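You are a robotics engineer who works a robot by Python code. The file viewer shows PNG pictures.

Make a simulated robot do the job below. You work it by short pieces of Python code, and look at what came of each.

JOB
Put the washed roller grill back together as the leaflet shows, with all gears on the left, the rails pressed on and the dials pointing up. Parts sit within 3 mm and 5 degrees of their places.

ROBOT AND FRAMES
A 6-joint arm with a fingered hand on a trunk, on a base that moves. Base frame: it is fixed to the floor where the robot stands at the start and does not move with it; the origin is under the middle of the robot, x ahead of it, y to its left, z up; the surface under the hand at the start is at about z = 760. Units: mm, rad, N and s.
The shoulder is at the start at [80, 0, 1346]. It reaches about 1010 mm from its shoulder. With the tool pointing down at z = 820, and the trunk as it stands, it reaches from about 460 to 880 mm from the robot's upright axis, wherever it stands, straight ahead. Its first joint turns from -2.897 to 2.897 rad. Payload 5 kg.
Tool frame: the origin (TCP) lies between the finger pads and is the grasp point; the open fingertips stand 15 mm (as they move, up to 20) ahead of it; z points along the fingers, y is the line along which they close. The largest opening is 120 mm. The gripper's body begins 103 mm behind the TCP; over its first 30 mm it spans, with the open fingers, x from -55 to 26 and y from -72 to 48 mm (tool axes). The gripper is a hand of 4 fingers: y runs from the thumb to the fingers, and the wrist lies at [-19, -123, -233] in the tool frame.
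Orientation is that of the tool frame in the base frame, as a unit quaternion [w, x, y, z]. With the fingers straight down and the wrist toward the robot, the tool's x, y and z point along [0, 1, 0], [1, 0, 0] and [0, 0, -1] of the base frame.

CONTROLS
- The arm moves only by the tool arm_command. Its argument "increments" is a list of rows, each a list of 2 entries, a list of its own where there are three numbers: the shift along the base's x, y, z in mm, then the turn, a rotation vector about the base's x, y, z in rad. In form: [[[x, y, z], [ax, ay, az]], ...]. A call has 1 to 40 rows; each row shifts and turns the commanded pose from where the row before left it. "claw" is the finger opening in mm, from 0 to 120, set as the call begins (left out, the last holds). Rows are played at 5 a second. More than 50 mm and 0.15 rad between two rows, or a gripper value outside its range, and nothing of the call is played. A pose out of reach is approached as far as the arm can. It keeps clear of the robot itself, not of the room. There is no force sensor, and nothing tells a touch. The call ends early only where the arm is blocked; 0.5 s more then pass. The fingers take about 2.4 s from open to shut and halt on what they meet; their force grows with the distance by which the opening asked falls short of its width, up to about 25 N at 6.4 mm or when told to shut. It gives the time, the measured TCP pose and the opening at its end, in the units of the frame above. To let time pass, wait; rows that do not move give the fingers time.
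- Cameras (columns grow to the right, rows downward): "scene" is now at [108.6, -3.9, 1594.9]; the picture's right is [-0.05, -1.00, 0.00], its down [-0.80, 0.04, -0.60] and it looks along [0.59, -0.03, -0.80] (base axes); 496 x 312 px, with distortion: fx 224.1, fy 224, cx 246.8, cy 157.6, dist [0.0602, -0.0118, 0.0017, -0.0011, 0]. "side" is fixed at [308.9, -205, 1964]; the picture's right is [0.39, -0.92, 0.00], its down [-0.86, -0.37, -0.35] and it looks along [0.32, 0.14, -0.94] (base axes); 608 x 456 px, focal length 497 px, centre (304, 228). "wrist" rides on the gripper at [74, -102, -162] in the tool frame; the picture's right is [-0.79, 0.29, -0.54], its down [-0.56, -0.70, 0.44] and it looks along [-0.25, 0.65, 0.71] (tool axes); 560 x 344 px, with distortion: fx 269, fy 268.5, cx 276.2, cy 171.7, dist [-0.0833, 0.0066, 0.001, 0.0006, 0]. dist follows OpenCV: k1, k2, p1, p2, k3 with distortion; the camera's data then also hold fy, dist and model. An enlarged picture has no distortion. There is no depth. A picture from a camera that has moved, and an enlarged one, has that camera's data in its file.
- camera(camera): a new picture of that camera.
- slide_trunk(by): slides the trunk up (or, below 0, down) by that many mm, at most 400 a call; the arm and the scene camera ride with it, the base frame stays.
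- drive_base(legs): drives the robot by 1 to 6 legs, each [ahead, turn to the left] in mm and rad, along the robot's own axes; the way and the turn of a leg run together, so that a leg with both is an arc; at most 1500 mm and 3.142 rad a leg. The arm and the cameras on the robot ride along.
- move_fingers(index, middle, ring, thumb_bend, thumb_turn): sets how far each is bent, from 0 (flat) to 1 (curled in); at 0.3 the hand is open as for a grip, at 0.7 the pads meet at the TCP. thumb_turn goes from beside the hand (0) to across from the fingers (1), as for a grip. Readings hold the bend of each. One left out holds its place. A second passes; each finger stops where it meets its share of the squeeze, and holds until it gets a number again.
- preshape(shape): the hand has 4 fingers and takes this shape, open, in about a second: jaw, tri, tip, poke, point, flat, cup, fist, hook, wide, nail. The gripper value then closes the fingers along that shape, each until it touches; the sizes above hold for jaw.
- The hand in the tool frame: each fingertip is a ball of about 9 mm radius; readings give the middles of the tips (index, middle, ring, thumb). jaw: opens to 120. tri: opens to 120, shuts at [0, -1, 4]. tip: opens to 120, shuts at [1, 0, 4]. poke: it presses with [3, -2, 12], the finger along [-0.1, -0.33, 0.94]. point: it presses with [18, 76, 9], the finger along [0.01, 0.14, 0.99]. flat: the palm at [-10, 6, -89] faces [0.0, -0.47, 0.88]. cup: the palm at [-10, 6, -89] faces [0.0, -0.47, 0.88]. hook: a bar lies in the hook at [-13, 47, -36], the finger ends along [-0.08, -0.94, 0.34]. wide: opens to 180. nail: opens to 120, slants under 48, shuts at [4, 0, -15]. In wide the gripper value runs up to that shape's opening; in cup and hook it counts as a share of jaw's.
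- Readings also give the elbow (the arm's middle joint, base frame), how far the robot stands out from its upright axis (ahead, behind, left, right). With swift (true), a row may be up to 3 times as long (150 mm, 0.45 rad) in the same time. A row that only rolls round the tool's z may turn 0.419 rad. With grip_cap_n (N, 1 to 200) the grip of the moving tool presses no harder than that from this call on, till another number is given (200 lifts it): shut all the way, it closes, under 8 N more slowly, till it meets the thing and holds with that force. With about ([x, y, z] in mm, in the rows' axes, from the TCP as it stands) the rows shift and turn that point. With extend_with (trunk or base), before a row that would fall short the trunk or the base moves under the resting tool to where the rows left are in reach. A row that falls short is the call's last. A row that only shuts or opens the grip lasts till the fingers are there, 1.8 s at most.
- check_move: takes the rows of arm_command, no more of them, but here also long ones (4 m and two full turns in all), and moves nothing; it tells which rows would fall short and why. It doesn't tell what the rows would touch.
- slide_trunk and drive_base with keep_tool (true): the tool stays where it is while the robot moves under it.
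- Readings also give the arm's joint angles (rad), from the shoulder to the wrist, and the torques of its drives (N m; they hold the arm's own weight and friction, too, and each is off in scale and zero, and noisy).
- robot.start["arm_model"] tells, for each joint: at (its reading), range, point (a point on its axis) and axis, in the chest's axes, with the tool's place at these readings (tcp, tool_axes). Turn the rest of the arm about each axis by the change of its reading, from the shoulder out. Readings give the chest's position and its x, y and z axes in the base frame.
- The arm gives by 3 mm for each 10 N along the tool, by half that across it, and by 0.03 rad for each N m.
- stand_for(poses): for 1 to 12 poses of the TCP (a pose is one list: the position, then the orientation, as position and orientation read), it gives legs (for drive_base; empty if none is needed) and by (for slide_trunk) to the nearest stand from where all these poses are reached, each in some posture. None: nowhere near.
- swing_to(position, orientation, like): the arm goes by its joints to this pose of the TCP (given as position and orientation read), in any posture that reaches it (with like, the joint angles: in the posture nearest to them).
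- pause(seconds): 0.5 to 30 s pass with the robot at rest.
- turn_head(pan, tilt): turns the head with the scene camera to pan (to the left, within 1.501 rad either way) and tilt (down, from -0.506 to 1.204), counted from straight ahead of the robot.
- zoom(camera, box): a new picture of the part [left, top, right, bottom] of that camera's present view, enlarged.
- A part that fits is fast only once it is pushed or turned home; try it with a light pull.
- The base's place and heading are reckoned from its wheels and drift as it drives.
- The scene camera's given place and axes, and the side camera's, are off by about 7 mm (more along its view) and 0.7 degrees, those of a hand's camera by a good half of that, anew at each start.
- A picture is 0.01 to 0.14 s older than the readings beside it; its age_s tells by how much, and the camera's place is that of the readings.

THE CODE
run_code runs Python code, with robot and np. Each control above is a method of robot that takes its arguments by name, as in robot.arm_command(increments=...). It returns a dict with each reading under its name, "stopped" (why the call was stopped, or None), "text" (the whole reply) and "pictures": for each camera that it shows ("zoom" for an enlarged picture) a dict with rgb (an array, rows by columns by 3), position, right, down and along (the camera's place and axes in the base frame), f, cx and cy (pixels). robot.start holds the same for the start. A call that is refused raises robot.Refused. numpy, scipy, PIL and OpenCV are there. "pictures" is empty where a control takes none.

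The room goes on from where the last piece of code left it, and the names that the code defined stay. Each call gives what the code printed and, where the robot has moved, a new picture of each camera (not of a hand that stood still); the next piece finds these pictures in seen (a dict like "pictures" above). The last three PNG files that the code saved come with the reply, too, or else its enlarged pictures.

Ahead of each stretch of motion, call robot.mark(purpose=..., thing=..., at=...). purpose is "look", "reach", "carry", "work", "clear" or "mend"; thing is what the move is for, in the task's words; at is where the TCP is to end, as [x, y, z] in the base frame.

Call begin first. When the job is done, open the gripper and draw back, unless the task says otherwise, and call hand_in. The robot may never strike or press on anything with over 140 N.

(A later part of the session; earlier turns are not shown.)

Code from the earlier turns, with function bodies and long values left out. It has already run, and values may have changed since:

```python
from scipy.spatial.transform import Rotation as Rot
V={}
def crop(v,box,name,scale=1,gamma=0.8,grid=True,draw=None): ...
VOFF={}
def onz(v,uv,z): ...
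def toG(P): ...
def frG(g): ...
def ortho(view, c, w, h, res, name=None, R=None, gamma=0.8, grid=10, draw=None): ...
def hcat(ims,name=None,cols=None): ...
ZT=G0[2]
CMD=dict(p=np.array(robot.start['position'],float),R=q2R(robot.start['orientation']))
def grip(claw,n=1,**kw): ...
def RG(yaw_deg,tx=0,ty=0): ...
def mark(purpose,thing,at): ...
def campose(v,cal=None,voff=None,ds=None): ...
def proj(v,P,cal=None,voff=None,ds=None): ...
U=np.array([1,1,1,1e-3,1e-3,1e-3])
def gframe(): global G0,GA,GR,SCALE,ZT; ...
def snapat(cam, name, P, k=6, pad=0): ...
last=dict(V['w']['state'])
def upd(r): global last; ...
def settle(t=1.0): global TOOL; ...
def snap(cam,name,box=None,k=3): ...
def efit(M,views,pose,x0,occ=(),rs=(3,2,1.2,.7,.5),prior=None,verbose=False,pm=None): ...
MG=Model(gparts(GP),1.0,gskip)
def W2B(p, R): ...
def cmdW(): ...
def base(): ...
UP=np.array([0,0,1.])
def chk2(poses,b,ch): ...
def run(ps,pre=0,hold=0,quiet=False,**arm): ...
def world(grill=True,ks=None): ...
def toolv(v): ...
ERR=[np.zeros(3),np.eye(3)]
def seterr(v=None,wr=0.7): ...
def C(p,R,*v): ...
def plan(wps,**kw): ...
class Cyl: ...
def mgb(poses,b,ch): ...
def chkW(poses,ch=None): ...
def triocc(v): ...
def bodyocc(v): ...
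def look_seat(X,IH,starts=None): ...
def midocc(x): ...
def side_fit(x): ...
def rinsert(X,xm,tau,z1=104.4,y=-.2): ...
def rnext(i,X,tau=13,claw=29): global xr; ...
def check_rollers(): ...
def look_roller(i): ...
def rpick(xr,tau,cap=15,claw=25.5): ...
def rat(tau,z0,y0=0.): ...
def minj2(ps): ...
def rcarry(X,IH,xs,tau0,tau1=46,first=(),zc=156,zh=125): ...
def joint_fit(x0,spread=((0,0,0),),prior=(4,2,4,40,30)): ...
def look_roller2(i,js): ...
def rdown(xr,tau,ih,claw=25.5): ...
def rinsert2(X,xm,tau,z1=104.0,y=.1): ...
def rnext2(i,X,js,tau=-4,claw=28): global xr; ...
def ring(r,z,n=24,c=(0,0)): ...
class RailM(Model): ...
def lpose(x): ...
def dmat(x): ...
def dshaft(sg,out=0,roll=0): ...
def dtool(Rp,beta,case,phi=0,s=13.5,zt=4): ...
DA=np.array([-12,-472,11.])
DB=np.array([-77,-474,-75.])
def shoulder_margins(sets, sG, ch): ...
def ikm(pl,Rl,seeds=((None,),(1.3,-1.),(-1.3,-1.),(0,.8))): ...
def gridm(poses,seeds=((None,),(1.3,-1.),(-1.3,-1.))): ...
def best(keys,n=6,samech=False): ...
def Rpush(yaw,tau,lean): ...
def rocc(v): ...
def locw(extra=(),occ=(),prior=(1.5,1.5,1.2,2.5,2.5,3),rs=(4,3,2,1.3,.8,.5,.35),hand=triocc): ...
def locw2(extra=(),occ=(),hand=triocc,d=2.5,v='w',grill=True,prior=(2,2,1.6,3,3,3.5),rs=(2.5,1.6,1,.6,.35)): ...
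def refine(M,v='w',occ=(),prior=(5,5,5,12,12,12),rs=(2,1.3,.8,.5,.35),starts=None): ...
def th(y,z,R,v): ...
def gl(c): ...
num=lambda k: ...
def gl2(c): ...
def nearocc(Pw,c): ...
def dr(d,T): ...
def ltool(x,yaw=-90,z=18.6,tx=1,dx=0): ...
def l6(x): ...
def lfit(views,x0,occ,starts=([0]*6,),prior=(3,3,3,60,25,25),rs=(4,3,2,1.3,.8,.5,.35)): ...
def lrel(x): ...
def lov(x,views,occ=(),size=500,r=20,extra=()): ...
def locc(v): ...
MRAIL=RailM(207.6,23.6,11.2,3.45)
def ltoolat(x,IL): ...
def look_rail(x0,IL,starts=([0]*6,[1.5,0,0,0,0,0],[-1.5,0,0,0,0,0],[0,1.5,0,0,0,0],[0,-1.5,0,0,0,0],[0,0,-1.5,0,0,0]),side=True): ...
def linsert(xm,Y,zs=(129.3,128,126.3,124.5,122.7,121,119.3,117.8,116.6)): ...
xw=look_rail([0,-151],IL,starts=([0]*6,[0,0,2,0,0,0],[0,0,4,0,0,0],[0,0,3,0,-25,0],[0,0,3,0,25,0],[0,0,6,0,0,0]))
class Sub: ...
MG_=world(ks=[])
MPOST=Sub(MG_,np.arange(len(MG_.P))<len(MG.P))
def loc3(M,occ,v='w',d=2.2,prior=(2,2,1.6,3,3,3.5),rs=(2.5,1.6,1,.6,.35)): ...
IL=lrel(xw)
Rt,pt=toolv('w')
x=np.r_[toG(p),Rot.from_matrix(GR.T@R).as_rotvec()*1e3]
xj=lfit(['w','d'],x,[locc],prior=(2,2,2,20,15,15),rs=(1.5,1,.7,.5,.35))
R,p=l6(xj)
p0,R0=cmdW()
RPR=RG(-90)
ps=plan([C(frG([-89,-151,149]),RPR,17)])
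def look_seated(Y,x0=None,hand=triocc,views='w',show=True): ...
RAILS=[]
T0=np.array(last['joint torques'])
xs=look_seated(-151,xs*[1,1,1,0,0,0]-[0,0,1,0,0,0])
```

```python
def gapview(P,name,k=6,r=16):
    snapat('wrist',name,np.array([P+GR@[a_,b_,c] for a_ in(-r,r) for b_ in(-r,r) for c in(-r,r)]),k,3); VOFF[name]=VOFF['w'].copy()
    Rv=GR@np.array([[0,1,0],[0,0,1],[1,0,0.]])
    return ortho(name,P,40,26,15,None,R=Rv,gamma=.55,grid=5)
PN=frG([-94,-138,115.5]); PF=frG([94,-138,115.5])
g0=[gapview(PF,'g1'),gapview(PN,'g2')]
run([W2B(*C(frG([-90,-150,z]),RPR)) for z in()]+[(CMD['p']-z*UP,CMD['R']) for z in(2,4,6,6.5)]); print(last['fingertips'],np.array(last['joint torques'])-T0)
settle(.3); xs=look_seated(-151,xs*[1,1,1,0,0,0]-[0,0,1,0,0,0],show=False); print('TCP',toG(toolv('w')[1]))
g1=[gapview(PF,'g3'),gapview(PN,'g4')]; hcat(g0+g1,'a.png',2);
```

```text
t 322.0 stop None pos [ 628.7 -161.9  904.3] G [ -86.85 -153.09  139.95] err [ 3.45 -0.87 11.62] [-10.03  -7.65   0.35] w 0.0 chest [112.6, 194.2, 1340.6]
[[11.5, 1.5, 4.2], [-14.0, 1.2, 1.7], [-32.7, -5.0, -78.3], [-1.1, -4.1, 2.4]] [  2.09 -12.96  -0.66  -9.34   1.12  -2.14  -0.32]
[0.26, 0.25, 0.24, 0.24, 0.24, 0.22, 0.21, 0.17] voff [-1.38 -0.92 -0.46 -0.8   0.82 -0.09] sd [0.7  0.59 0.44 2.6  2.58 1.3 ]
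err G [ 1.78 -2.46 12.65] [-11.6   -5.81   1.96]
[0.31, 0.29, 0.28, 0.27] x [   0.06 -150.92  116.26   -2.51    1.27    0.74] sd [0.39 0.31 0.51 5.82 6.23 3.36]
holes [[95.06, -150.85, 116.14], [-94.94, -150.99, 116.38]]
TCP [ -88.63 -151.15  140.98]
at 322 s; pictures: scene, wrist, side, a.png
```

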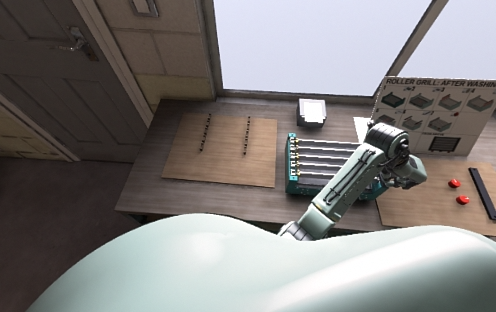

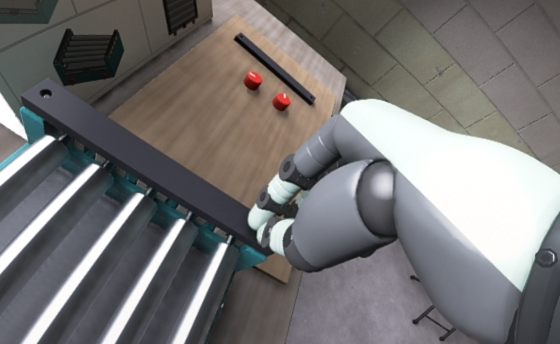

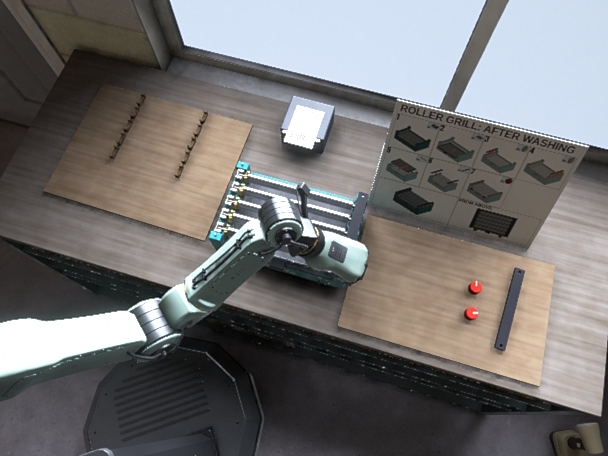

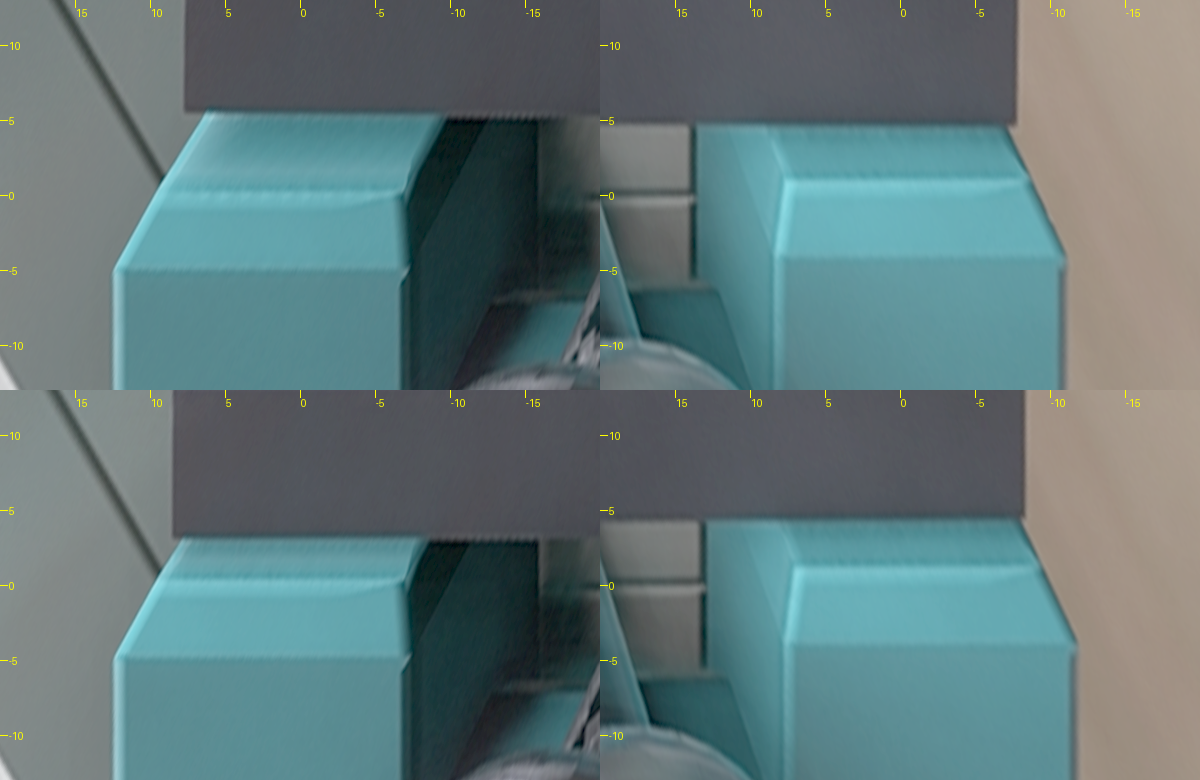

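```python
def reset_err(e=(.6,-1.5,-1.8),r=(-1,5,-3)): ERR[0]=GR@np.array(e,float); ERR[1]=Rot.from_rotvec(GR@np.array(r,float)*1e-3).as_matrix()
reset_err()
mark('reach','rail',frG([90,-151,140]))
ps=plan([C(frG([-89,-150.5,151]),RPR,12),C(frG([88,-150.5,151]),RPR,38),C(frG([89,-150.5,145]),RPR,8)],blend=10)
print(np.array([toG(p) for p,R in ps]).round(0).astype(int).tolist()); run(ps,quiet=True); T0=np.array(last['joint torques'])
mark('work','rail',frG([89,-151,140]))
run([W2B(*C(frG([89,-150.5,z]),RPR)) for z in(142,139,136,133,130,127.5,126,125.5)]); print(last['fingertips'],np.array(last['joint torques'])-T0)
settle(.3); snap('wrist','w',None,3); loc3(MPOST,[triocc,(MRAIL,*l6([0,-151,115.5,0,0,0]))]+rocc('w')); print('TCP',toG(toolv('w')[1]))
hcat([gapview(PF,'g3')]+g1,'a.png',3);
```

```text
9 rows, least margin 0.32 at 1
[[-90, -152, 134], [-90, -152, 144], [-69, -152, 153], [-35, -152, 153], [-2, -152, 153], [31, -152, 153], [64, -153, 153], [88, -153, 150], [89, -153, 147]]
t 325.9 stop None pos [ 807.1 -144.6  905.4] G [  92.38 -154.69  141.05] err [ 3.97 -1.66 13.75] [-8.75 -9.53 -4.09] w 0.0 chest [111.7, 193.6, 1342.4]
[[10.5, 1.3, 4.1], [-14.0, 1.2, 1.7], [-32.7, -5.0, -78.3], [-1.6, -4.2, 1.5]] [ -1.21 -13.42   0.09  -9.5    2.26  -0.83  -0.09]
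[0.36, 0.35, 0.34, 0.34, 0.24, 0.24, 0.19, 0.16] voff [-1.31 -1.97  0.03 -1.28 -0.6  -2.44] sd [0.45 0.67 0.76 2.61 2.28 1.13]
TCP [  90.25 -153.07  140.84]
at 326 s; pictures: scene, wrist, side, a.png
```

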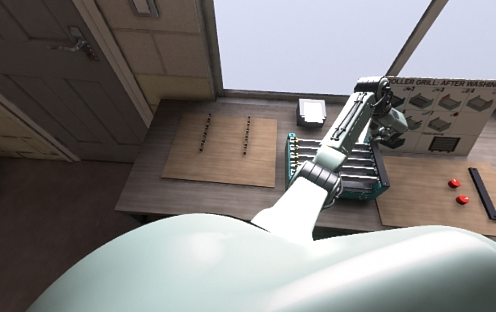

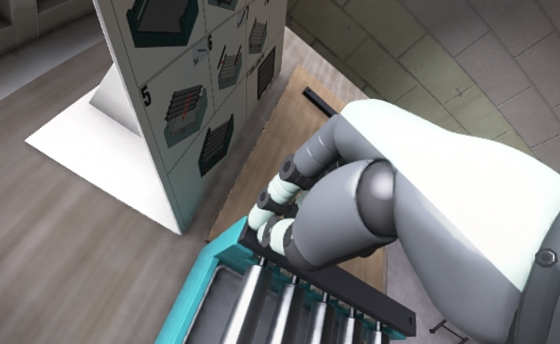

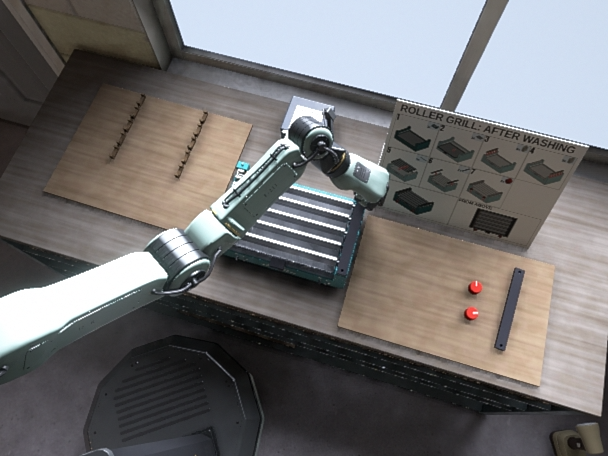

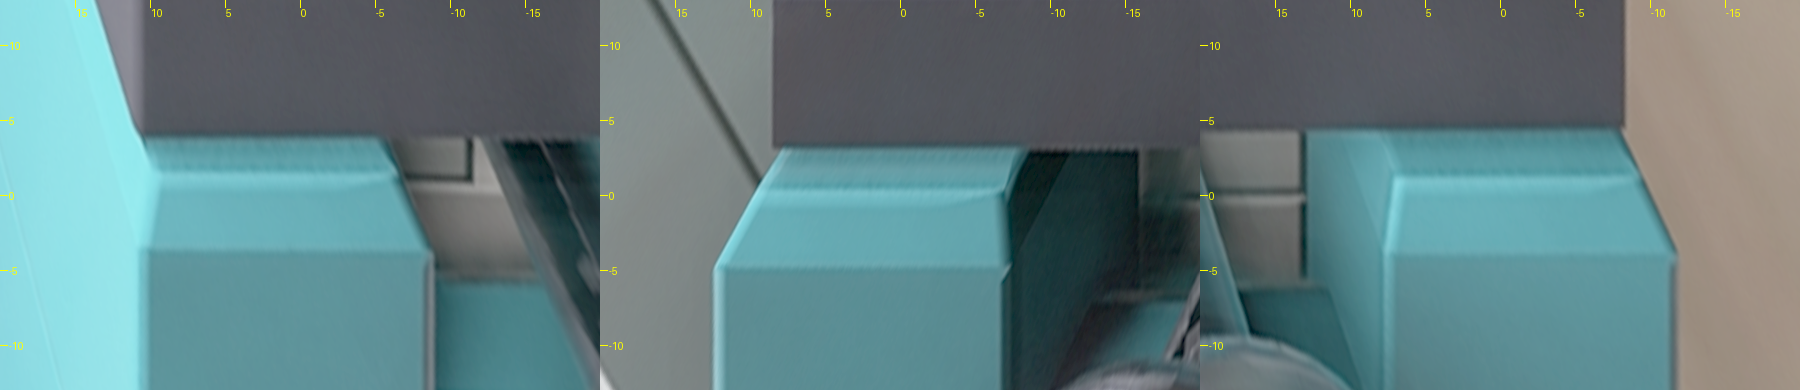

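```python
mark('reach','rail',frG([18,-151,131]))
ps=plan([C(frG([88,-150.5,149]),RPR,12),C(frG([60,-151,152]),RPR,25)],blend=8); run(ps,quiet=True)
ps=plan([C(frG([20,-151,152]),RPR,12),C(frG([18,-151,131]),RPR,9)],blend=8); run(ps,claw=34); print(last['fingertips'])
mark('work','rail',frG([18,-151,135]))
grip(0,4,grip_cap_n=9); T0=np.array(last['joint torques'])
settle(.3); snap('wrist','w',None,3); loc3(MPOST,[triocc,(MRAIL,*l6([0,-151,115.5,0,0,0]))]+rocc('w')); print('TCP',toG(toolv('w')[1])); g0=[gapview(PF,'g1'),gapview(PN,'g2')]
run([(CMD['p']+z*UP,CMD['R']) for z in(1.5,3.2,4.5)]); print(last['fingertips'],np.array(last['joint torques'])-T0)
settle(.3); snap('wrist','w',None,3); loc3(MPOST,[triocc,(MRAIL,*l6([0,-151,115.5,0,0,0]))]+rocc('w')); print('TCP',toG(toolv('w')[1])); g1=[gapview(PF,'g3'),gapview(PN,'g4')]; hcat(g0+g1,'a.png',2);
```

```text
4 rows, least margin 0.44 at 3
7 rows, least margin 0.39 at 3
t 329.2 stop None pos [ 735.1 -150.7  895.2] G [  20.14 -153.17  130.85] err [ 2.54  0.05 -1.95] [-1.61  6.87 -4.06] w 31.5 chest [114.4, 192.2, 1341.0]
[[10.1, 25.8, 4.9], [-10.5, 25.6, 5.1], [-33.3, -8.0, -66.3], [0.5, -27.3, 3.8]]
t 331.4 stop None pos [ 735.3 -151.   894.9] G [  20.31 -153.49  130.55] err [ 2.74 -0.25 -2.25] [-1.61  6.87 -4.06] w 20.8 chest [114.6, 191.8, 1341.0]
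[[11.3, 19.0, 4.2], [-11.3, 18.8, 3.8], [-33.0, -5.3, -77.8], [-0.7, -19.2, 3.0]] [0.64, 0.63, 1.0, 0.63, 1.0]
[0.32, 0.31, 0.31, 0.29, 0.29, 0.28, 0.17, 0.17] voff [-1.93 -1.11  0.02 -0.39  0.91  0.36] sd [0.59 0.56 0.53 2.54 2.41 1.26]
TCP [  18.3  -151.21  131.21]
t 332.5 stop None pos [ 735.7 -150.5  896.9] G [  20.76 -153.04  132.55] err [ 3.14  0.25 -4.75] [ 2.17 11.07 -4.05] w 20.2 chest [115.3, 191.6, 1341.8]
[[11.1, 19.1, 4.9], [-11.0, 20.6, 5.9], [-33.0, -5.3, -77.8], [-0.2, -19.0, 2.8]] [-0.07  3.91  0.32  1.77 -0.16  0.28 -0.08]
[0.35, 0.35, 0.35, 0.33, 0.33, 0.33, 0.25, 0.19] voff [-1.56 -1.19  0.01 -1.07  0.32 -1.37] sd [0.6  0.55 0.52 2.48 2.38 1.21]
TCP [  18.13 -150.58  133.1 ]
at 332 s; pictures: scene, wrist, side, a.png
```

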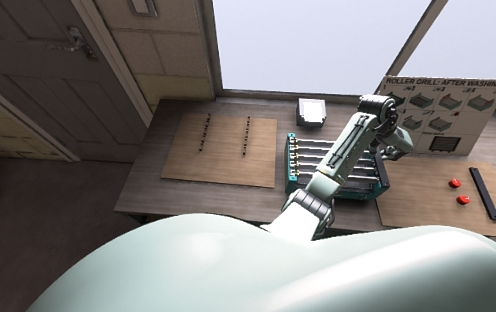

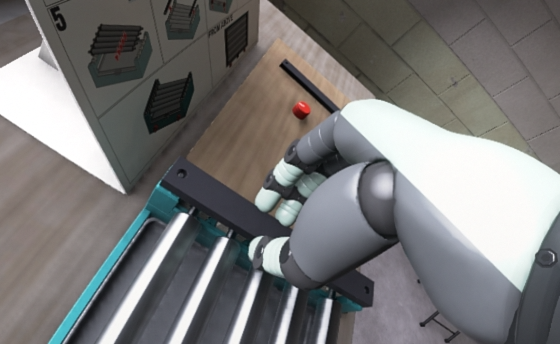

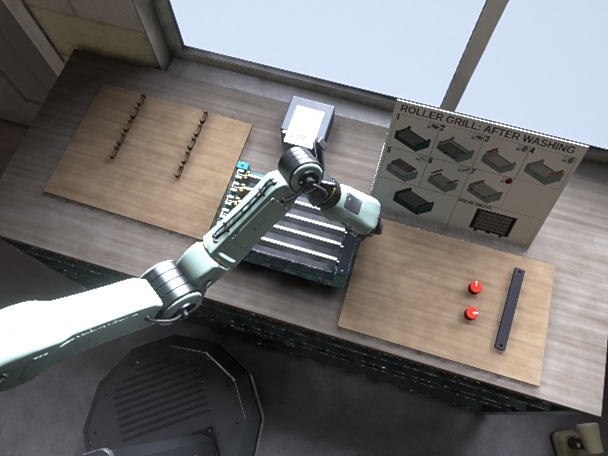

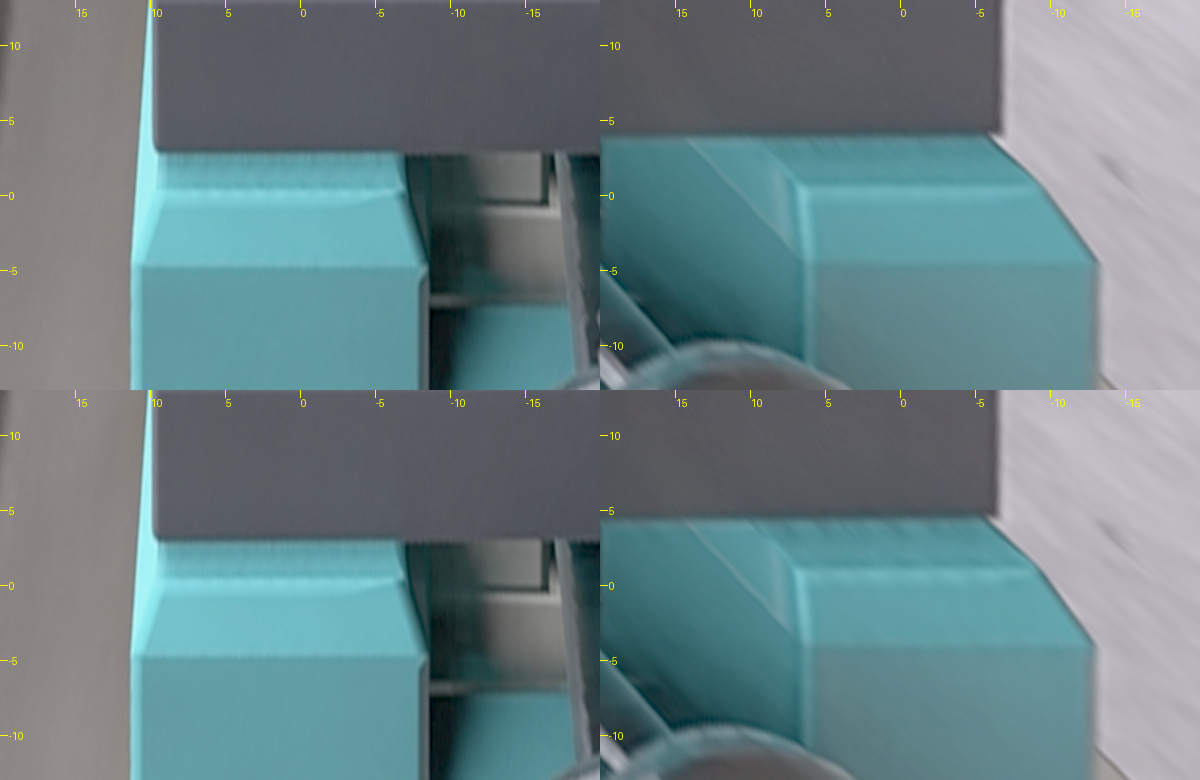

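```python
RAILS.append(np.array([0,-151,115.5,0,0,0.]))
Rt,pt=toolv('w'); snap('wrist','w2',[215,170,330,290],6); VOFF['w2']=VOFF['w'].copy(); ims=[]
for case,beta,phi in((2,15,0),(2,40,0),(2,40,30),(2,40,-30),(1,40,0),(1,40,30)):
    pd,Rd=dtool((np.eye(3),np.zeros(3)),beta,case,phi)
    def dr(d,T):
        for Pd,col in((np.array(ring(14,20,40)),'red'),(np.array(ring(15,0,40)),'orange'),(np.array([[r,0,20] for r in np.arange(3.5,14.6,1)]),'blue')):
            for u in T(proj('w2',((Pd-pd)@Rd)@Rt.T+pt)): d.ellipse([u[0]-2,u[1]-2,u[0]+2,u[1]+2],fill=col)
        d.text((10,10),str((case,beta,phi)),fill='yellow')
    ims.append(crop('w2',[100,130,600,630],None,1.1,gamma=.6,draw=dr,grid=False))
hcat(ims,'a.png',3);
```

```text
at 332 s; pictures: a.png
```

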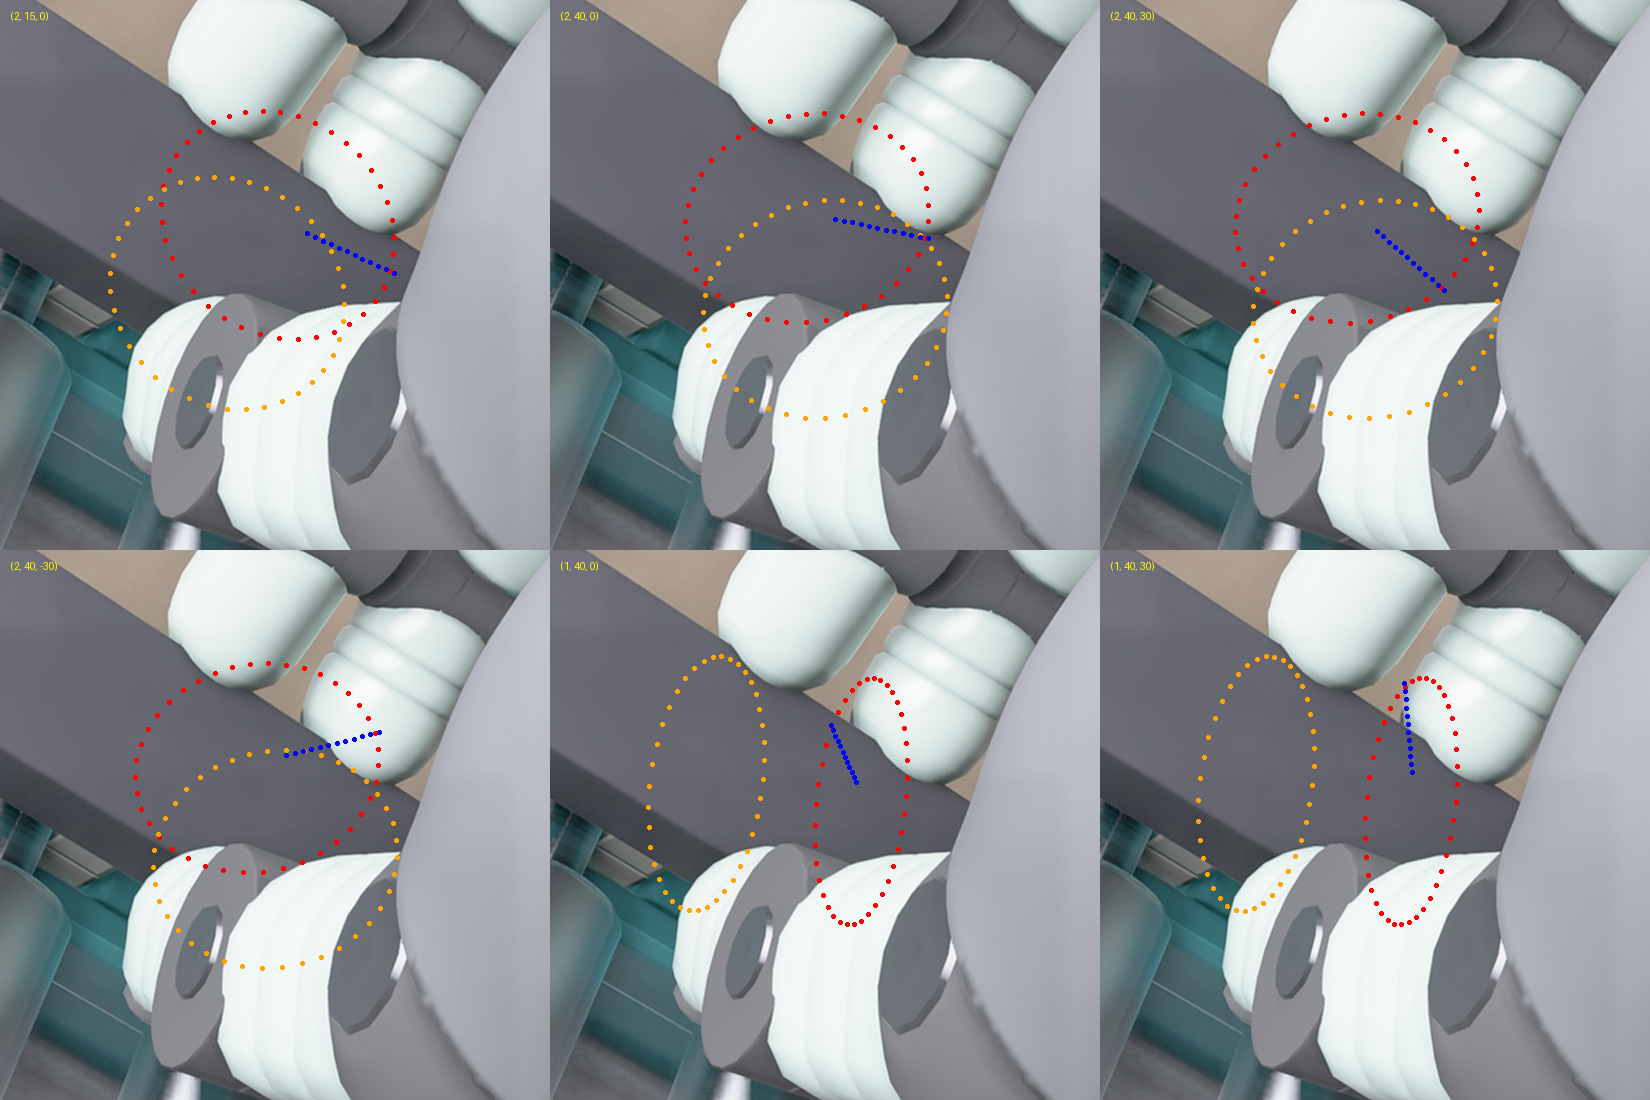

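```python
S2={}
S2['r2+']=[(frG([-36,-561,z]),RG(85)) for z in(18,60)]
S2['r2-']=[(frG([-36,-561,z]),RG(-95)) for z in(18,60)]
S2['L']=[(frG([0,151,z]),RG(90)) for z in(131,158)]+[(frG([x_,151,z]),RG(yw)) for x_,yw in((90,75),(-90,90)) for z in(126,150)]
for nm,D in(('A',DA),('B',DB)):
    a,Ra=dtool(dmat(D),16,2); S2[nm]=[(a,Ra),(a+40*UP,Ra)]
for nm,sg in(('sL',1),('sR',-1)): S2[nm]=[dtool(dshaft(sg,o),16,2) for o in(-5,35)]
CH=np.arange(1050,1556,50)
def chmap(sets,sG):
    P=[];Rr=[];ix=[]
    for k,ps in sets.items():
        for p,R in ps:
            for j,c in enumerate(CH): P.append((p-frG([sG[0]-80,sG[1],0]))@GR+[0,0,ZT-c]); Rr.append(GR.T@R); ix.append((k,j))
    m,q=ikm(np.array(P),np.array(Rr),seeds=((None,),(1.3,-1.),(-1.3,-1.))); out={}
    for k in sets:
        mm=np.array([min(m[i] for i,e in enumerate(ix) if e==(k,j)) for j in range(len(CH))]); out[k]=''.join('.' if v<.03 else str(min(9,int(v*10))) for v in mm)
    return out
print(CH)
for sx in(-480,-520,-560):
    for sy in range(-300,-701,-50): print(sx,sy,'  '.join(f'{k} {v}' for k,v in chmap(S2,(sx,sy)).items()))
```

```text
[1050 1100 1150 1200 1250 1300 1350 1400 1450 1500 1550]
-480 -300 r2+ .......01..  r2- ....0123334  L ...0123430.  A ...........  B ....0122233  sL 110....0111  sR ...........
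-480 -350 r2+ ........11.  r2- .....012333  L ..0123430..  A ...........  B ....0122222  sL 2211111123.  sR ...........
-480 -400 r2+ ........12.  r2- ......12333  L .012232....  A ........0..  B ....1111111  sL 4322222230.  sR ..........0
-480 -450 r2+ .......0122  r2- ......01233  L 11221......  A ........1..  B ....1110001  sL 544333343..  sR .........01
-480 -500 r2+ .......0133  r2- .......0133  L ...........  A ........1..  B ...01000000  sL 65544453...  sR 110....0011
-480 -550 r2+ .......1234  r2- ........123  L ...........  A ........1..  B ...1100..00  sL 7666663....  sR 2211101122.
-480 -600 r2+ ......01244  r2- ........023  L ...........  A .......02..  B ...1100...0  sL 877752.....  sR 4322222231.
-480 -650 r2+ ......12334  r2- ........013  L ...........  A .......12..  B ...11000000  sL 7653.......  sR 543333343..
-480 -700 r2+ .....013334  r2- .........12  L ...........  A ......022..  B ..021100001  sL 43.........  sR 65544444...
-520 -300 r2+ .......1...  r2- ....0123453  L ...01232...  A ...........  B ....1233334  sL 2110000012.  sR ...........
-520 -350 r2+ .......02..  r2- .....013444  L ..01231....  A ...........  B ....1232233  sL 3221111223.  sR ..........0
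-520 -400 r2+ .......020.  r2- ......12344  L 01121......  A ...........  B ...01222222  sL 433222234..  sR ..........0
-520 -450 r2+ .......123.  r2- ......01244  L ...........  A .......0...  B ...01211112  sL 544433441..  sR 00.......10
-520 -500 r2+ .......123.  r2- .......1234  L ...........  A .......0...  B ...12111111  sL 65555552...  sR 1100..0012.
-520 -550 r2+ ......01242  r2- .......0133  L ...........  A .......1...  B ...12111111  sL 7666652....  sR 3211111123.
-520 -600 r2+ ......12343  r2- ........122  L ...........  A ......01...  B ...12111111  sL 887641.....  sR 433222233..
-520 -650 r2+ .....012353  r2- ........120  L ...........  A ......02...  B ..022111111  sL 7642.......  sR 544333342..
-520 -700 r2+ .....123443  r2- ........02.  L ...........  A .....011...  B ..022211111  sL 31.........  sR 65544453...
-560 -300 r2+ ......1....  r2- ....012454.  L ..0122.....  A ...........  B ...01234443  sL 2211001112.  sR ...........
-560 -350 r2+ ......02...  r2- .....123450  L .011.......  A ...........  B ...01233334  sL 3322212231.  sR ..........1
-560 -400 r2+ ......011..  r2- .....012351  L ...........  A ...........  B ...02333333  sL 443333333..  sR 0........01
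-560 -450 r2+ ......013..  r2- ......12341  L ...........  A ...........  B ...12322223  sL 55444444...  sR 110.....00.
-560 -500 r2+ ......0131.  r2- ......01241  L ...........  A ......0....  B ...12222222  sL 66555550...  sR 2210000112.
-560 -550 r2+ ......1233.  r2- .......123.  L ...........  A ......0....  B ..013222222  sL 7766640....  sR 3222111222.
-560 -600 r2+ .....01233.  r2- .......013.  L ...........  A ......1....  B ..023222222  sL 88753......  sR 433322334..
-560 -650 r2+ .....12344.  r2- .......012.  L ...........  A .....01....  B ..023222222  sL 6531.......  sR 544444440..
-560 -700 r2+ ....012344.  r2- .......01..  L ...........  A .....1.....  B ..123222222  sL 2..........  sR 65555552...
at 332 s; pictures: none, as the robot has not moved
```

```python
print(last.keys()); print([ (k,last[k]) for k in last if 'stand' in k or 'out' in k])
snap('side','f',[380,330,608,456],4); VOFF['f']=VOFF['dB'].copy(); crop('f',None,'a.png',1.2,gamma=.6)
for sy in(-150,-200,-250,-300): print(sy,'  '.join(f'{k} {v}' for k,v in chmap({k:S2[k] for k in('r2-','L')},(-566,sy)).items()))
```

```text
dict_keys(['stopped', 'text', 'time', 'position', 'orientation', 'width', 'shape', 'bend', 'fingertips', 'joint angles', 'joint torques', 'elbow', "joints allow a turn about the tool's z of", 'trunk travel left (down, up)', 'robot x, y, heading', 'stands out', 'chest position', 'chest axes', 'head pan, tilt', 'pictures'])
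[("joints allow a turn about the tool's z of", [1.047, -2.443]), ('stands out', [384.0, 296.0, 338.0, 726.0])]
-150 r2- .01234552..  L .....0121..
-200 r2- ..0123454..  L ....0122...
-250 r2- ...0123452.  L ...0122....
-300 r2- ....012453.  L ..0121.....
at 332 s; pictures: a.png
```

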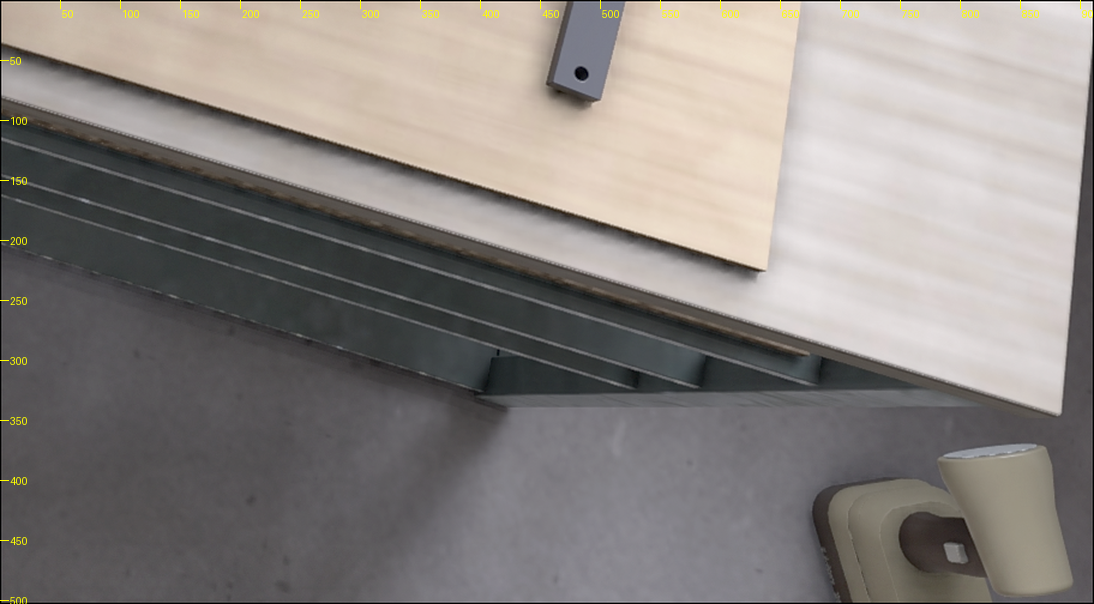

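```python
for uv,z in(((678,420),0),((700,500),0),((760,400),0),((400,330),0),((420,338),0),((2,202),0),((884,346),ZT),((2,88),ZT-5),((783,383),200),((783,383),400),((783,383),600),((825,495),300)):
    print(uv,z,toG(onz('f',np.array(uv,float),z)).round(0))
snap('side','f',[60,300,608,456],2); VOFF['f']=VOFF['dB'].copy(); ortho('f',np.r_[frG([-480,-400,0])[:2],0],1800,700,.8,'a.png',R=GR,grid=100,gamma=.6)
print(toG(np.r_[base()[:2],0]),np.degrees(base()[2]-GA),last['trunk travel left (down, up)'])
```

```text
(678, 420) 0 [ -217. -1029.  -764.]
(700, 500) 0 [ -278. -1056.  -764.]
(760, 400) 0 [ -179. -1098.  -764.]
(400, 330) 0 [-214. -774. -764.]
(420, 338) 0 [-215. -793. -764.]
(2, 202) 0 [-209. -395. -764.]
(884, 346) 764.3509007931485 [-219. -797.   -0.]
(2, 88) 759.3509007931485 [-223. -289.   -5.]
(783, 383) 200 [ -184. -1019.  -564.]
(783, 383) 400 [-209. -922. -364.]
(783, 383) 600 [-234. -824. -164.]
(825, 495) 300 [ -267. -1009.  -464.]
[-561.41  253.7  -764.35] 35.60273414940388 [-620.0, 220.0]
at 332 s; pictures: a.png
```

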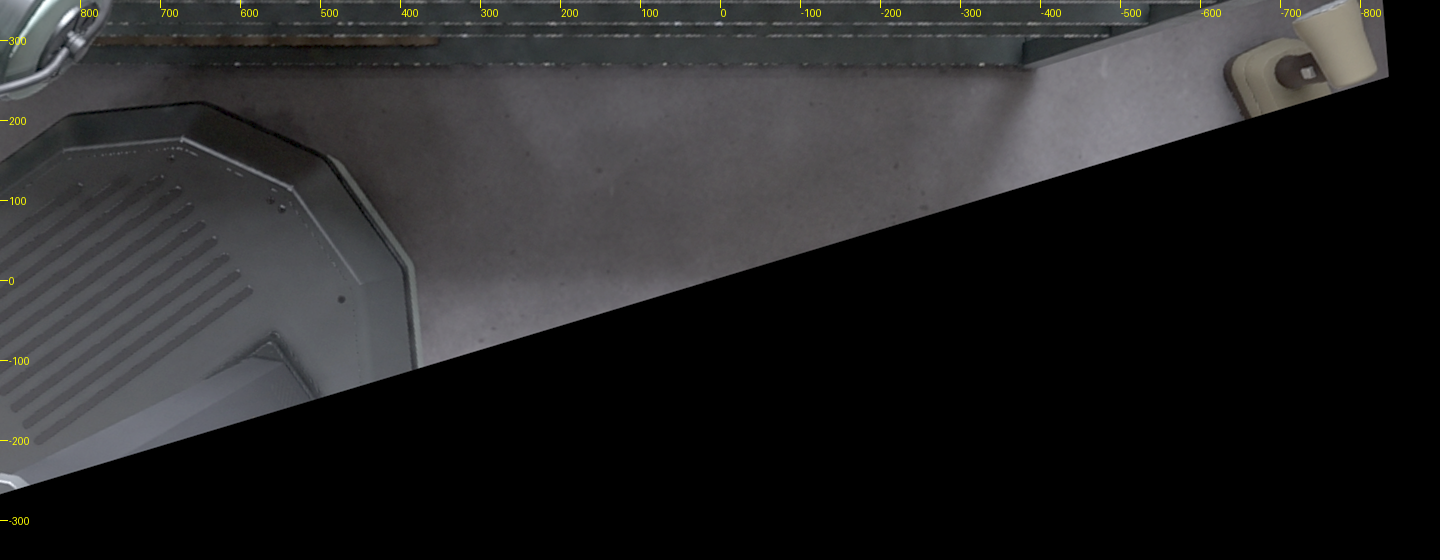

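```python
def dr(d,T):
    for yc,col in((-300,'lime'),(-660,'red')):
        P=np.array([np.r_[frG([-561+300*np.cos(t),yc+300*np.sin(t),0])[:2],0] for t in np.arange(0,6.28,.05)])
        for u in T(proj('w',P)): d.ellipse([u[0]-2,u[1]-2,u[0]+2,u[1]+2],fill=col)
im=crop('w',[1100,200,2000,1500],'a.png',1,gamma=.6,draw=dr); print(V['w']['rgb'].shape)
```

```text
(1207, 1967, 3)
at 332 s; pictures: a.png
```

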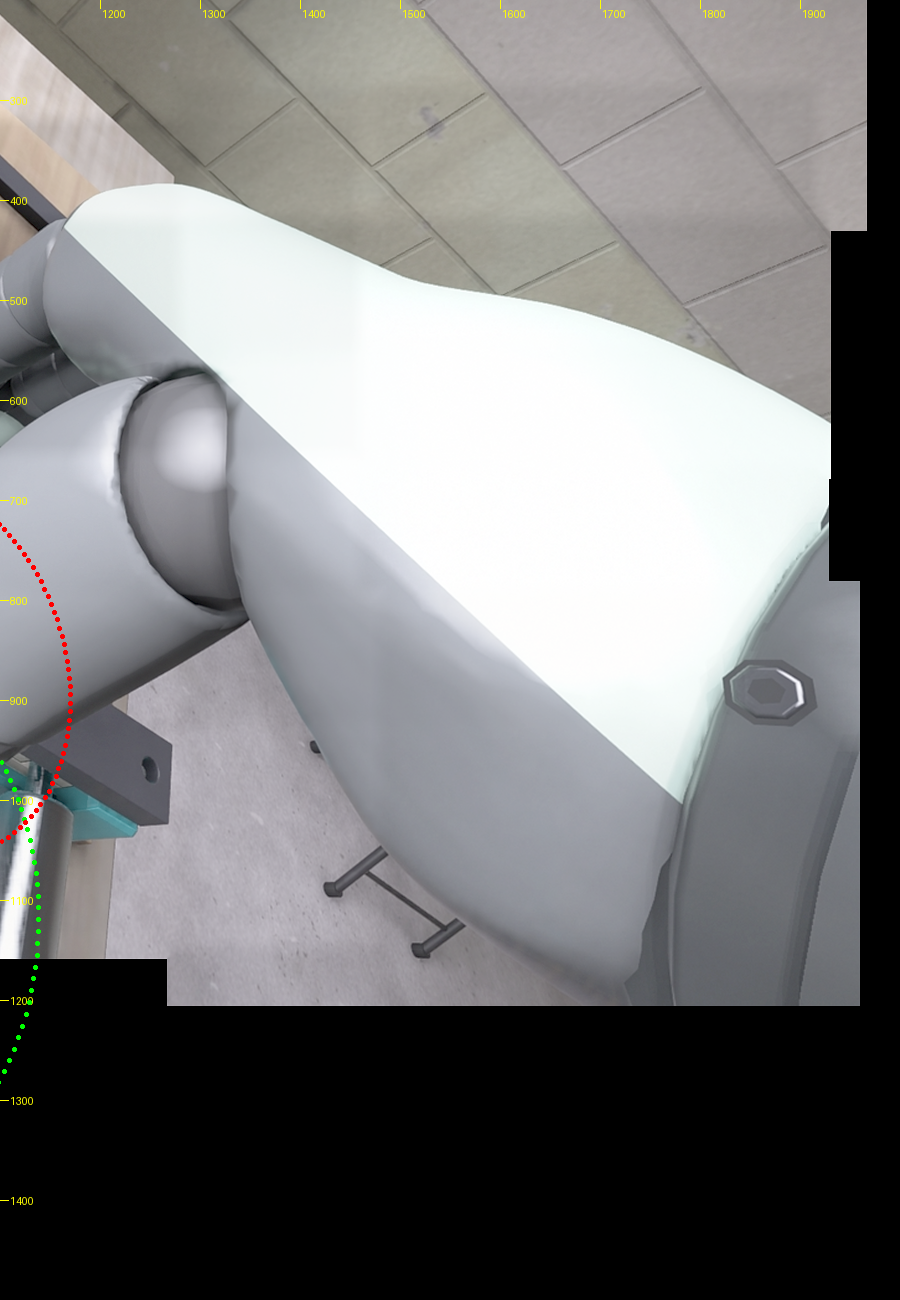

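```python
def bG(x,y,hdeg): p=frG([x,y,0]); return [p[0],p[1],GA+np.radians(hdeg)]
for yb in(-280,-310,-340):
    b3=bG(-563,yb,90)
    P=[(frG([-36,-561,z]),RG(-95)) for z in(18,60)]
    for t in np.linspace(0,1,9): P.append((frG([-36+36*t,-561+712*t,100+70*min(1,t*3)]),RG(-95+185*t)))
    P+=[(frG([0,151,131]),RG(90)),(frG([-90,151,126]),RG(90)),(frG([-90,151,150]),RG(90)),(frG([90,151,126]),RG(90)),(frG([90,151,126]),RG(70))]
    m,q=mgb(P,b3,1341); print(yb,m); 
    if yb==-310: print(q.round(2)); print(chkW and chk2([W2B(*w) for w in P[:8]],b3,1341)[:300]); print(chk2([W2B(*w) for w in P[8:]],b3,1341)[:300])
```

```text
-280 [0.52 0.42 0.34 0.33 0.32 0.3  0.32 0.32 0.31 0.3  0.3  0.38 0.28 0.23 0.17 0.58]
-310 [ 0.47  0.38  0.29  0.3   0.29  0.29  0.32  0.33  0.33  0.33  0.35  0.43  0.33  0.28 -0.11  0.5 ]
[[ 1.96  0.47  0.    1.28 -0.61 -1.54  1.23]
 [ 1.96  0.48  0.    1.38 -0.61 -1.63  1.16]
 [ 1.96  0.5   0.    1.46 -0.62 -1.72  1.1 ]
 [ 1.85  0.37  0.    1.76 -0.53 -1.71  0.79]
 [ 1.74  0.31  0.    1.95 -0.39 -1.72  0.52]
 [ 1.64  0.28  0.    2.05 -0.23 -1.72  0.27]
 [ 1.55  0.28  0.    2.06 -0.04 -1.69  0.05]
 [ 1.46  0.32  0.    1.98  0.15 -1.68 -0.18]
 [ 1.36  0.42  0.    1.83  0.32 -1.67 -0.42]
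 [ 1.26  0.56  0.    1.59  0.47 -1.67 -0.69]
 [ 1.16  0.76  0.    1.21  0.59 -1.66 -1.01]
 [ 1.16  0.73  0.    1.15  0.58 -1.58 -1.06]
 [ 1.09  0.51  0.    1.52  0.57 -1.68 -0.92]
 [ 1.09  0.54  0.    1.56  0.57 -1.73 -0.89]
 [ 1.21  1.17  0.    0.24  0.64 -1.22 -1.37]
 [ 1.19  0.88  0.    0.85  0.48 -1.29 -0.87]]
every row is in reach
every row is in reach
-340 [ 0.43  0.33  0.25  0.26  0.27  0.28  0.32  0.34  0.36  0.37  0.4   0.48  0.37  0.32 -1.    0.39]
at 332 s; pictures: scene, wrist, side
```

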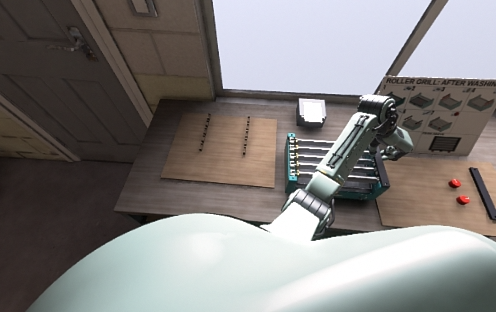

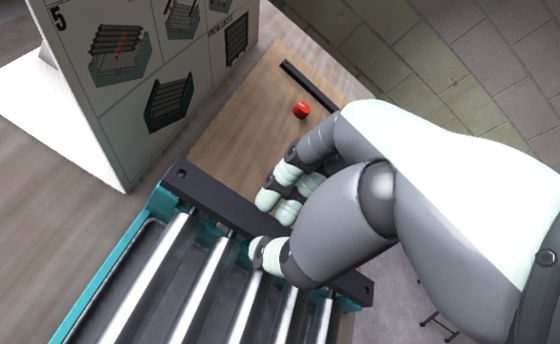

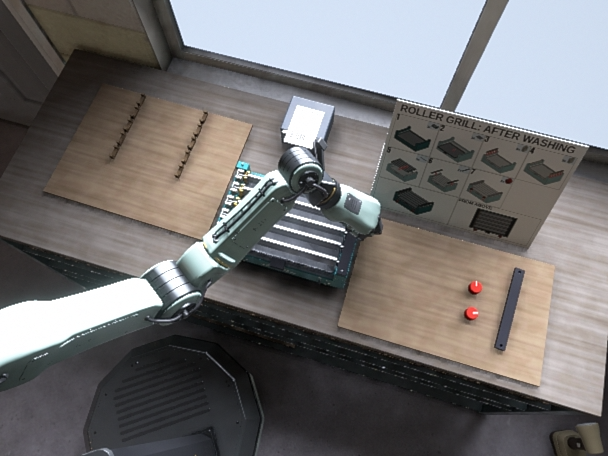

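```python
print(robot.start['stands out'],robot.start['joint angles'],robot.start['elbow'],last['elbow'])
print({k:(v['state']['stands out'],np.round(v['state']['joint angles'][:2],2).tolist()) for k,v in V.items() if 'state' in v and 'stands out' in v['state']})
snap('side','f',[0,250,330,456],3); crop('f',None,'a.png',1.2,gamma=.5);
```

```text
[660.0, 296.0, 525.0, 338.0] [-0.85, 0.74, 0.0, 1.698, -0.504, -1.93, 0.546] [278.4, 226.2, 1071.6] [414.9, 118.6, 1032.0]
{'side0': ([660.0, 296.0, 525.0, 338.0], [-0.85, 0.74]), 'scene0': ([660.0, 296.0, 525.0, 338.0], [-0.85, 0.74]), 'wrist0': ([660.0, 296.0, 525.0, 338.0], [-0.85, 0.74]), 'wrist1': ([707.0, 296.0, 338.0, 338.0], [-0.09, 0.38]), 'scene1': ([707.0, 296.0, 338.0, 338.0], [-0.09, 0.38]), 'side1': ([707.0, 296.0, 338.0, 338.0], [-0.09, 0.38]), 'wrist2': ([728.0, 296.0, 338.0, 346.0], [0.27, 0.48]), 'side2': ([728.0, 296.0, 338.0, 346.0], [0.27, 0.48]), 'scene2': ([728.0, 296.0, 338.0, 346.0], [0.27, 0.48]), 'w': ([384.0, 296.0, 338.0, 726.0], [1.21, 0.62]), 'scene3': ([753.0, 296.0, 338.0, 338.0], [0.22, 0.52]), 'side3': ([753.0, 296.0, 338.0, 338.0], [0.22, 0.52]), 'wrist3': ([753.0, 296.0, 338.0, 338.0], [0.22, 0.52]), 's': ([304.0, 296.0, 338.0, 787.0], [1.36, 0.71]), 'd': ([296.0, 296.0, 338.0, 657.0], [1.32, 0.42]), 'scene4': ([754.0, 296.0, 338.0, 338.0], [0.22, 0.52]), 'side4': ([754.0, 296.0, 338.0, 338.0], [0.22, 0.52]), 'wrist4': ([754.0, 296.0, 338.0, 338.0], [0.22, 0.52]), 'wrist5': ([736.0, 296.0, 338.0, 338.0], [0.53, 0.46]), 'side5': ([736.0, 296.0, 338.0, 338.0], [0.53, 0.46]), 'scene5': ([736.0, 296.0, 338.0, 338.0], [0.53, 0.46]), 'shaft5': ([736.0, 296.0, 338.0, 338.0], [0.53, 0.46]), 'pocket5': ([736.0, 296.0, 338.0, 338.0], [0.53, 0.46]), 'w2': ([384.0, 296.0, 338.0, 726.0], [1.21, 0.62]), 's2':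 ([582.0, 296.0, 338.0, 338.0], [0.49, 0.04]), 'leaf': ([582.0, 296.0, 338.0, 338.0], [0.49, 0.04]), 'dB': ([722.0, 296.0, 338.0, 338.0], [0.3, 0.54]), 'sB': ([722.0, 296.0, 338.0, 338.0], [0.3, 0.54]), 'wb': ([711.0, 296.0, 338.0, 338.0], [0.36, 0.21]), 'dR': ([640.0, 296.0, 338.0, 338.0], [0.44, 0.05]), 'sR': ([640.0, 296.0, 338.0, 338.0], [0.44, 0.05]), 'L': ([296.0, 296.0, 338.0, 531.0], [1.67, -0.06]), 'g1': ([384.0, 296.0, 338.0, 726.0], [1.21, 0.62]), 'g2': ([384.0, 296.0, 338.0, 726.0], [1.21, 0.62]), 'g3': ([384.0, 296.0, 338.0, 726.0], [1.21, 0.62]), 'g4': ([384.0, 296.0, 338.0, 726.0], [1.21, 0.62]), 'f': ([384.0, 296.0, 338.0, 726.0], [1.21, 0.62])}
at 332 s; pictures: a.png
```

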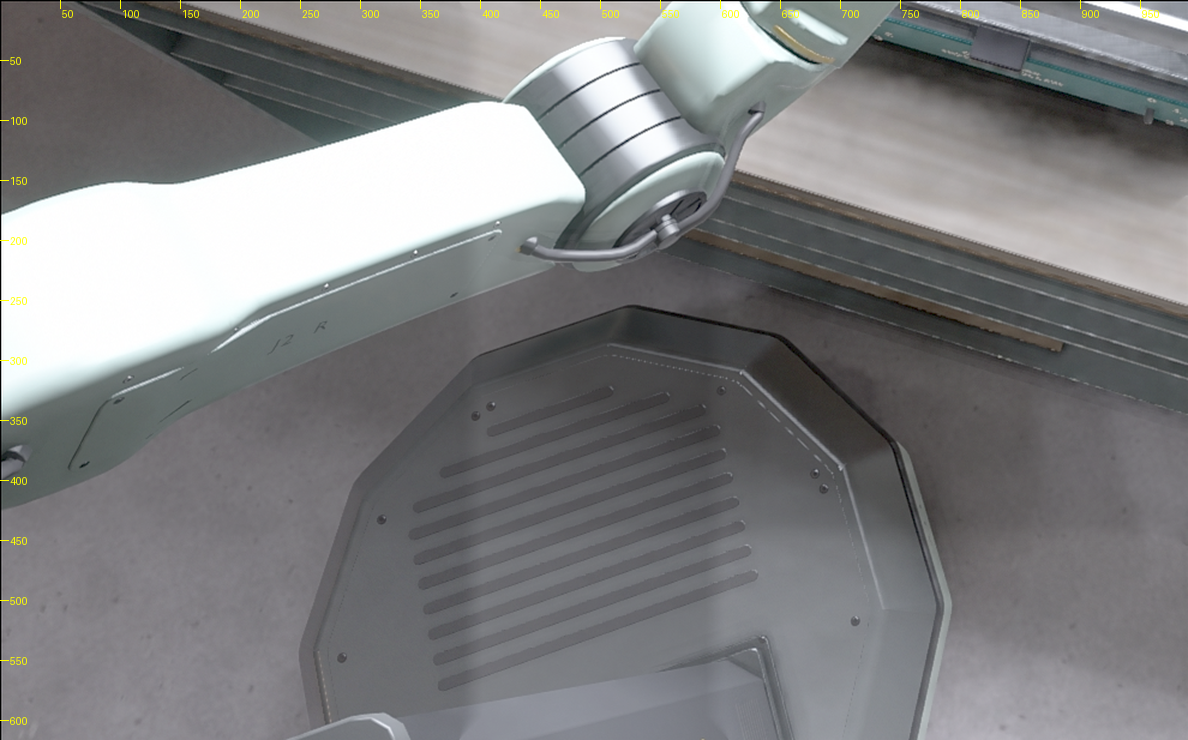

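```python
for yb in(-225,-250,-275):
    b3=bG(-598,yb,90)
    P=[(frG([-36,-561,z]),RG(-95)) for z in(18,60,150)]
    for t in np.linspace(0,1,5): P.append((frG([-36+36*t,-561+712*t,100+70*min(1,t*3)]),RG(-95+185*t)))
    P+=[(frG([0,151,131]),RG(90)),(frG([-90,151,126]),RG(90)),(frG([-90,151,150]),RG(90)),(frG([90,151,126]),RG(80)),(frG([90,151,126]),RG(65))]
    m,q=mgb(P,b3,1341); print(yb,m)
```

```text
-225 [0.56 0.56 0.36 0.47 0.4  0.36 0.32 0.29 0.36 0.24 0.19 0.21 0.52]
-250 [0.61 0.51 0.32 0.42 0.38 0.36 0.34 0.32 0.4  0.28 0.23 0.11 0.46]
-275 [ 0.57  0.47  0.28  0.38  0.36  0.36  0.35  0.36  0.44  0.31  0.26 -1.    0.39]
at 332 s; pictures: none, as the robot has not moved
```

```python
p0,R0=cmdW(); mark('clear','rail',frG([-20,-151,160]))
run([W2B(p0+z*UP,R0) for z in(-2,-3,-2)]+plan([(p0+18*UP,R0,10),C(frG([-25,-151,162]),RG(-94),18)],start=W2B(p0-2*UP,R0),blend=8),claw=35,grip_cap_n=15)
mark('look','rail',frG([-25,-151,162])); upd(robot.turn_head(pan=-1.5,tilt=1.0)); settle(.5)
snap('scene','s',None,2); VOFF['s']=np.zeros(6)
def dr(d,T):
    for yc,col in((-255,'lime'),(-660,'red')):
        P=np.array([np.r_[frG([-598+340*np.cos(t),yc+300*np.sin(t),0])[:2],0] for t in np.arange(0,6.28,.05)])
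        for u in T(proj('s',P)): d.ellipse([u[0]-2,u[1]-2,u[0]+2,u[1]+2],fill=col)
crop('s',None,'a.png',1.2,gamma=.6,draw=dr);
```

```text
6 rows, least margin 0.3 at 5
t 334.8 stop None pos [ 692.6 -153.9  928.2] G [ -22.46 -151.87  163.85] err [2.81 1.27 0.05] [-3.58  8.83 -2.27] w 35.2 chest [113.7, 193.0, 1341.0]
at 336 s; pictures: scene, wrist, side, a.png
```

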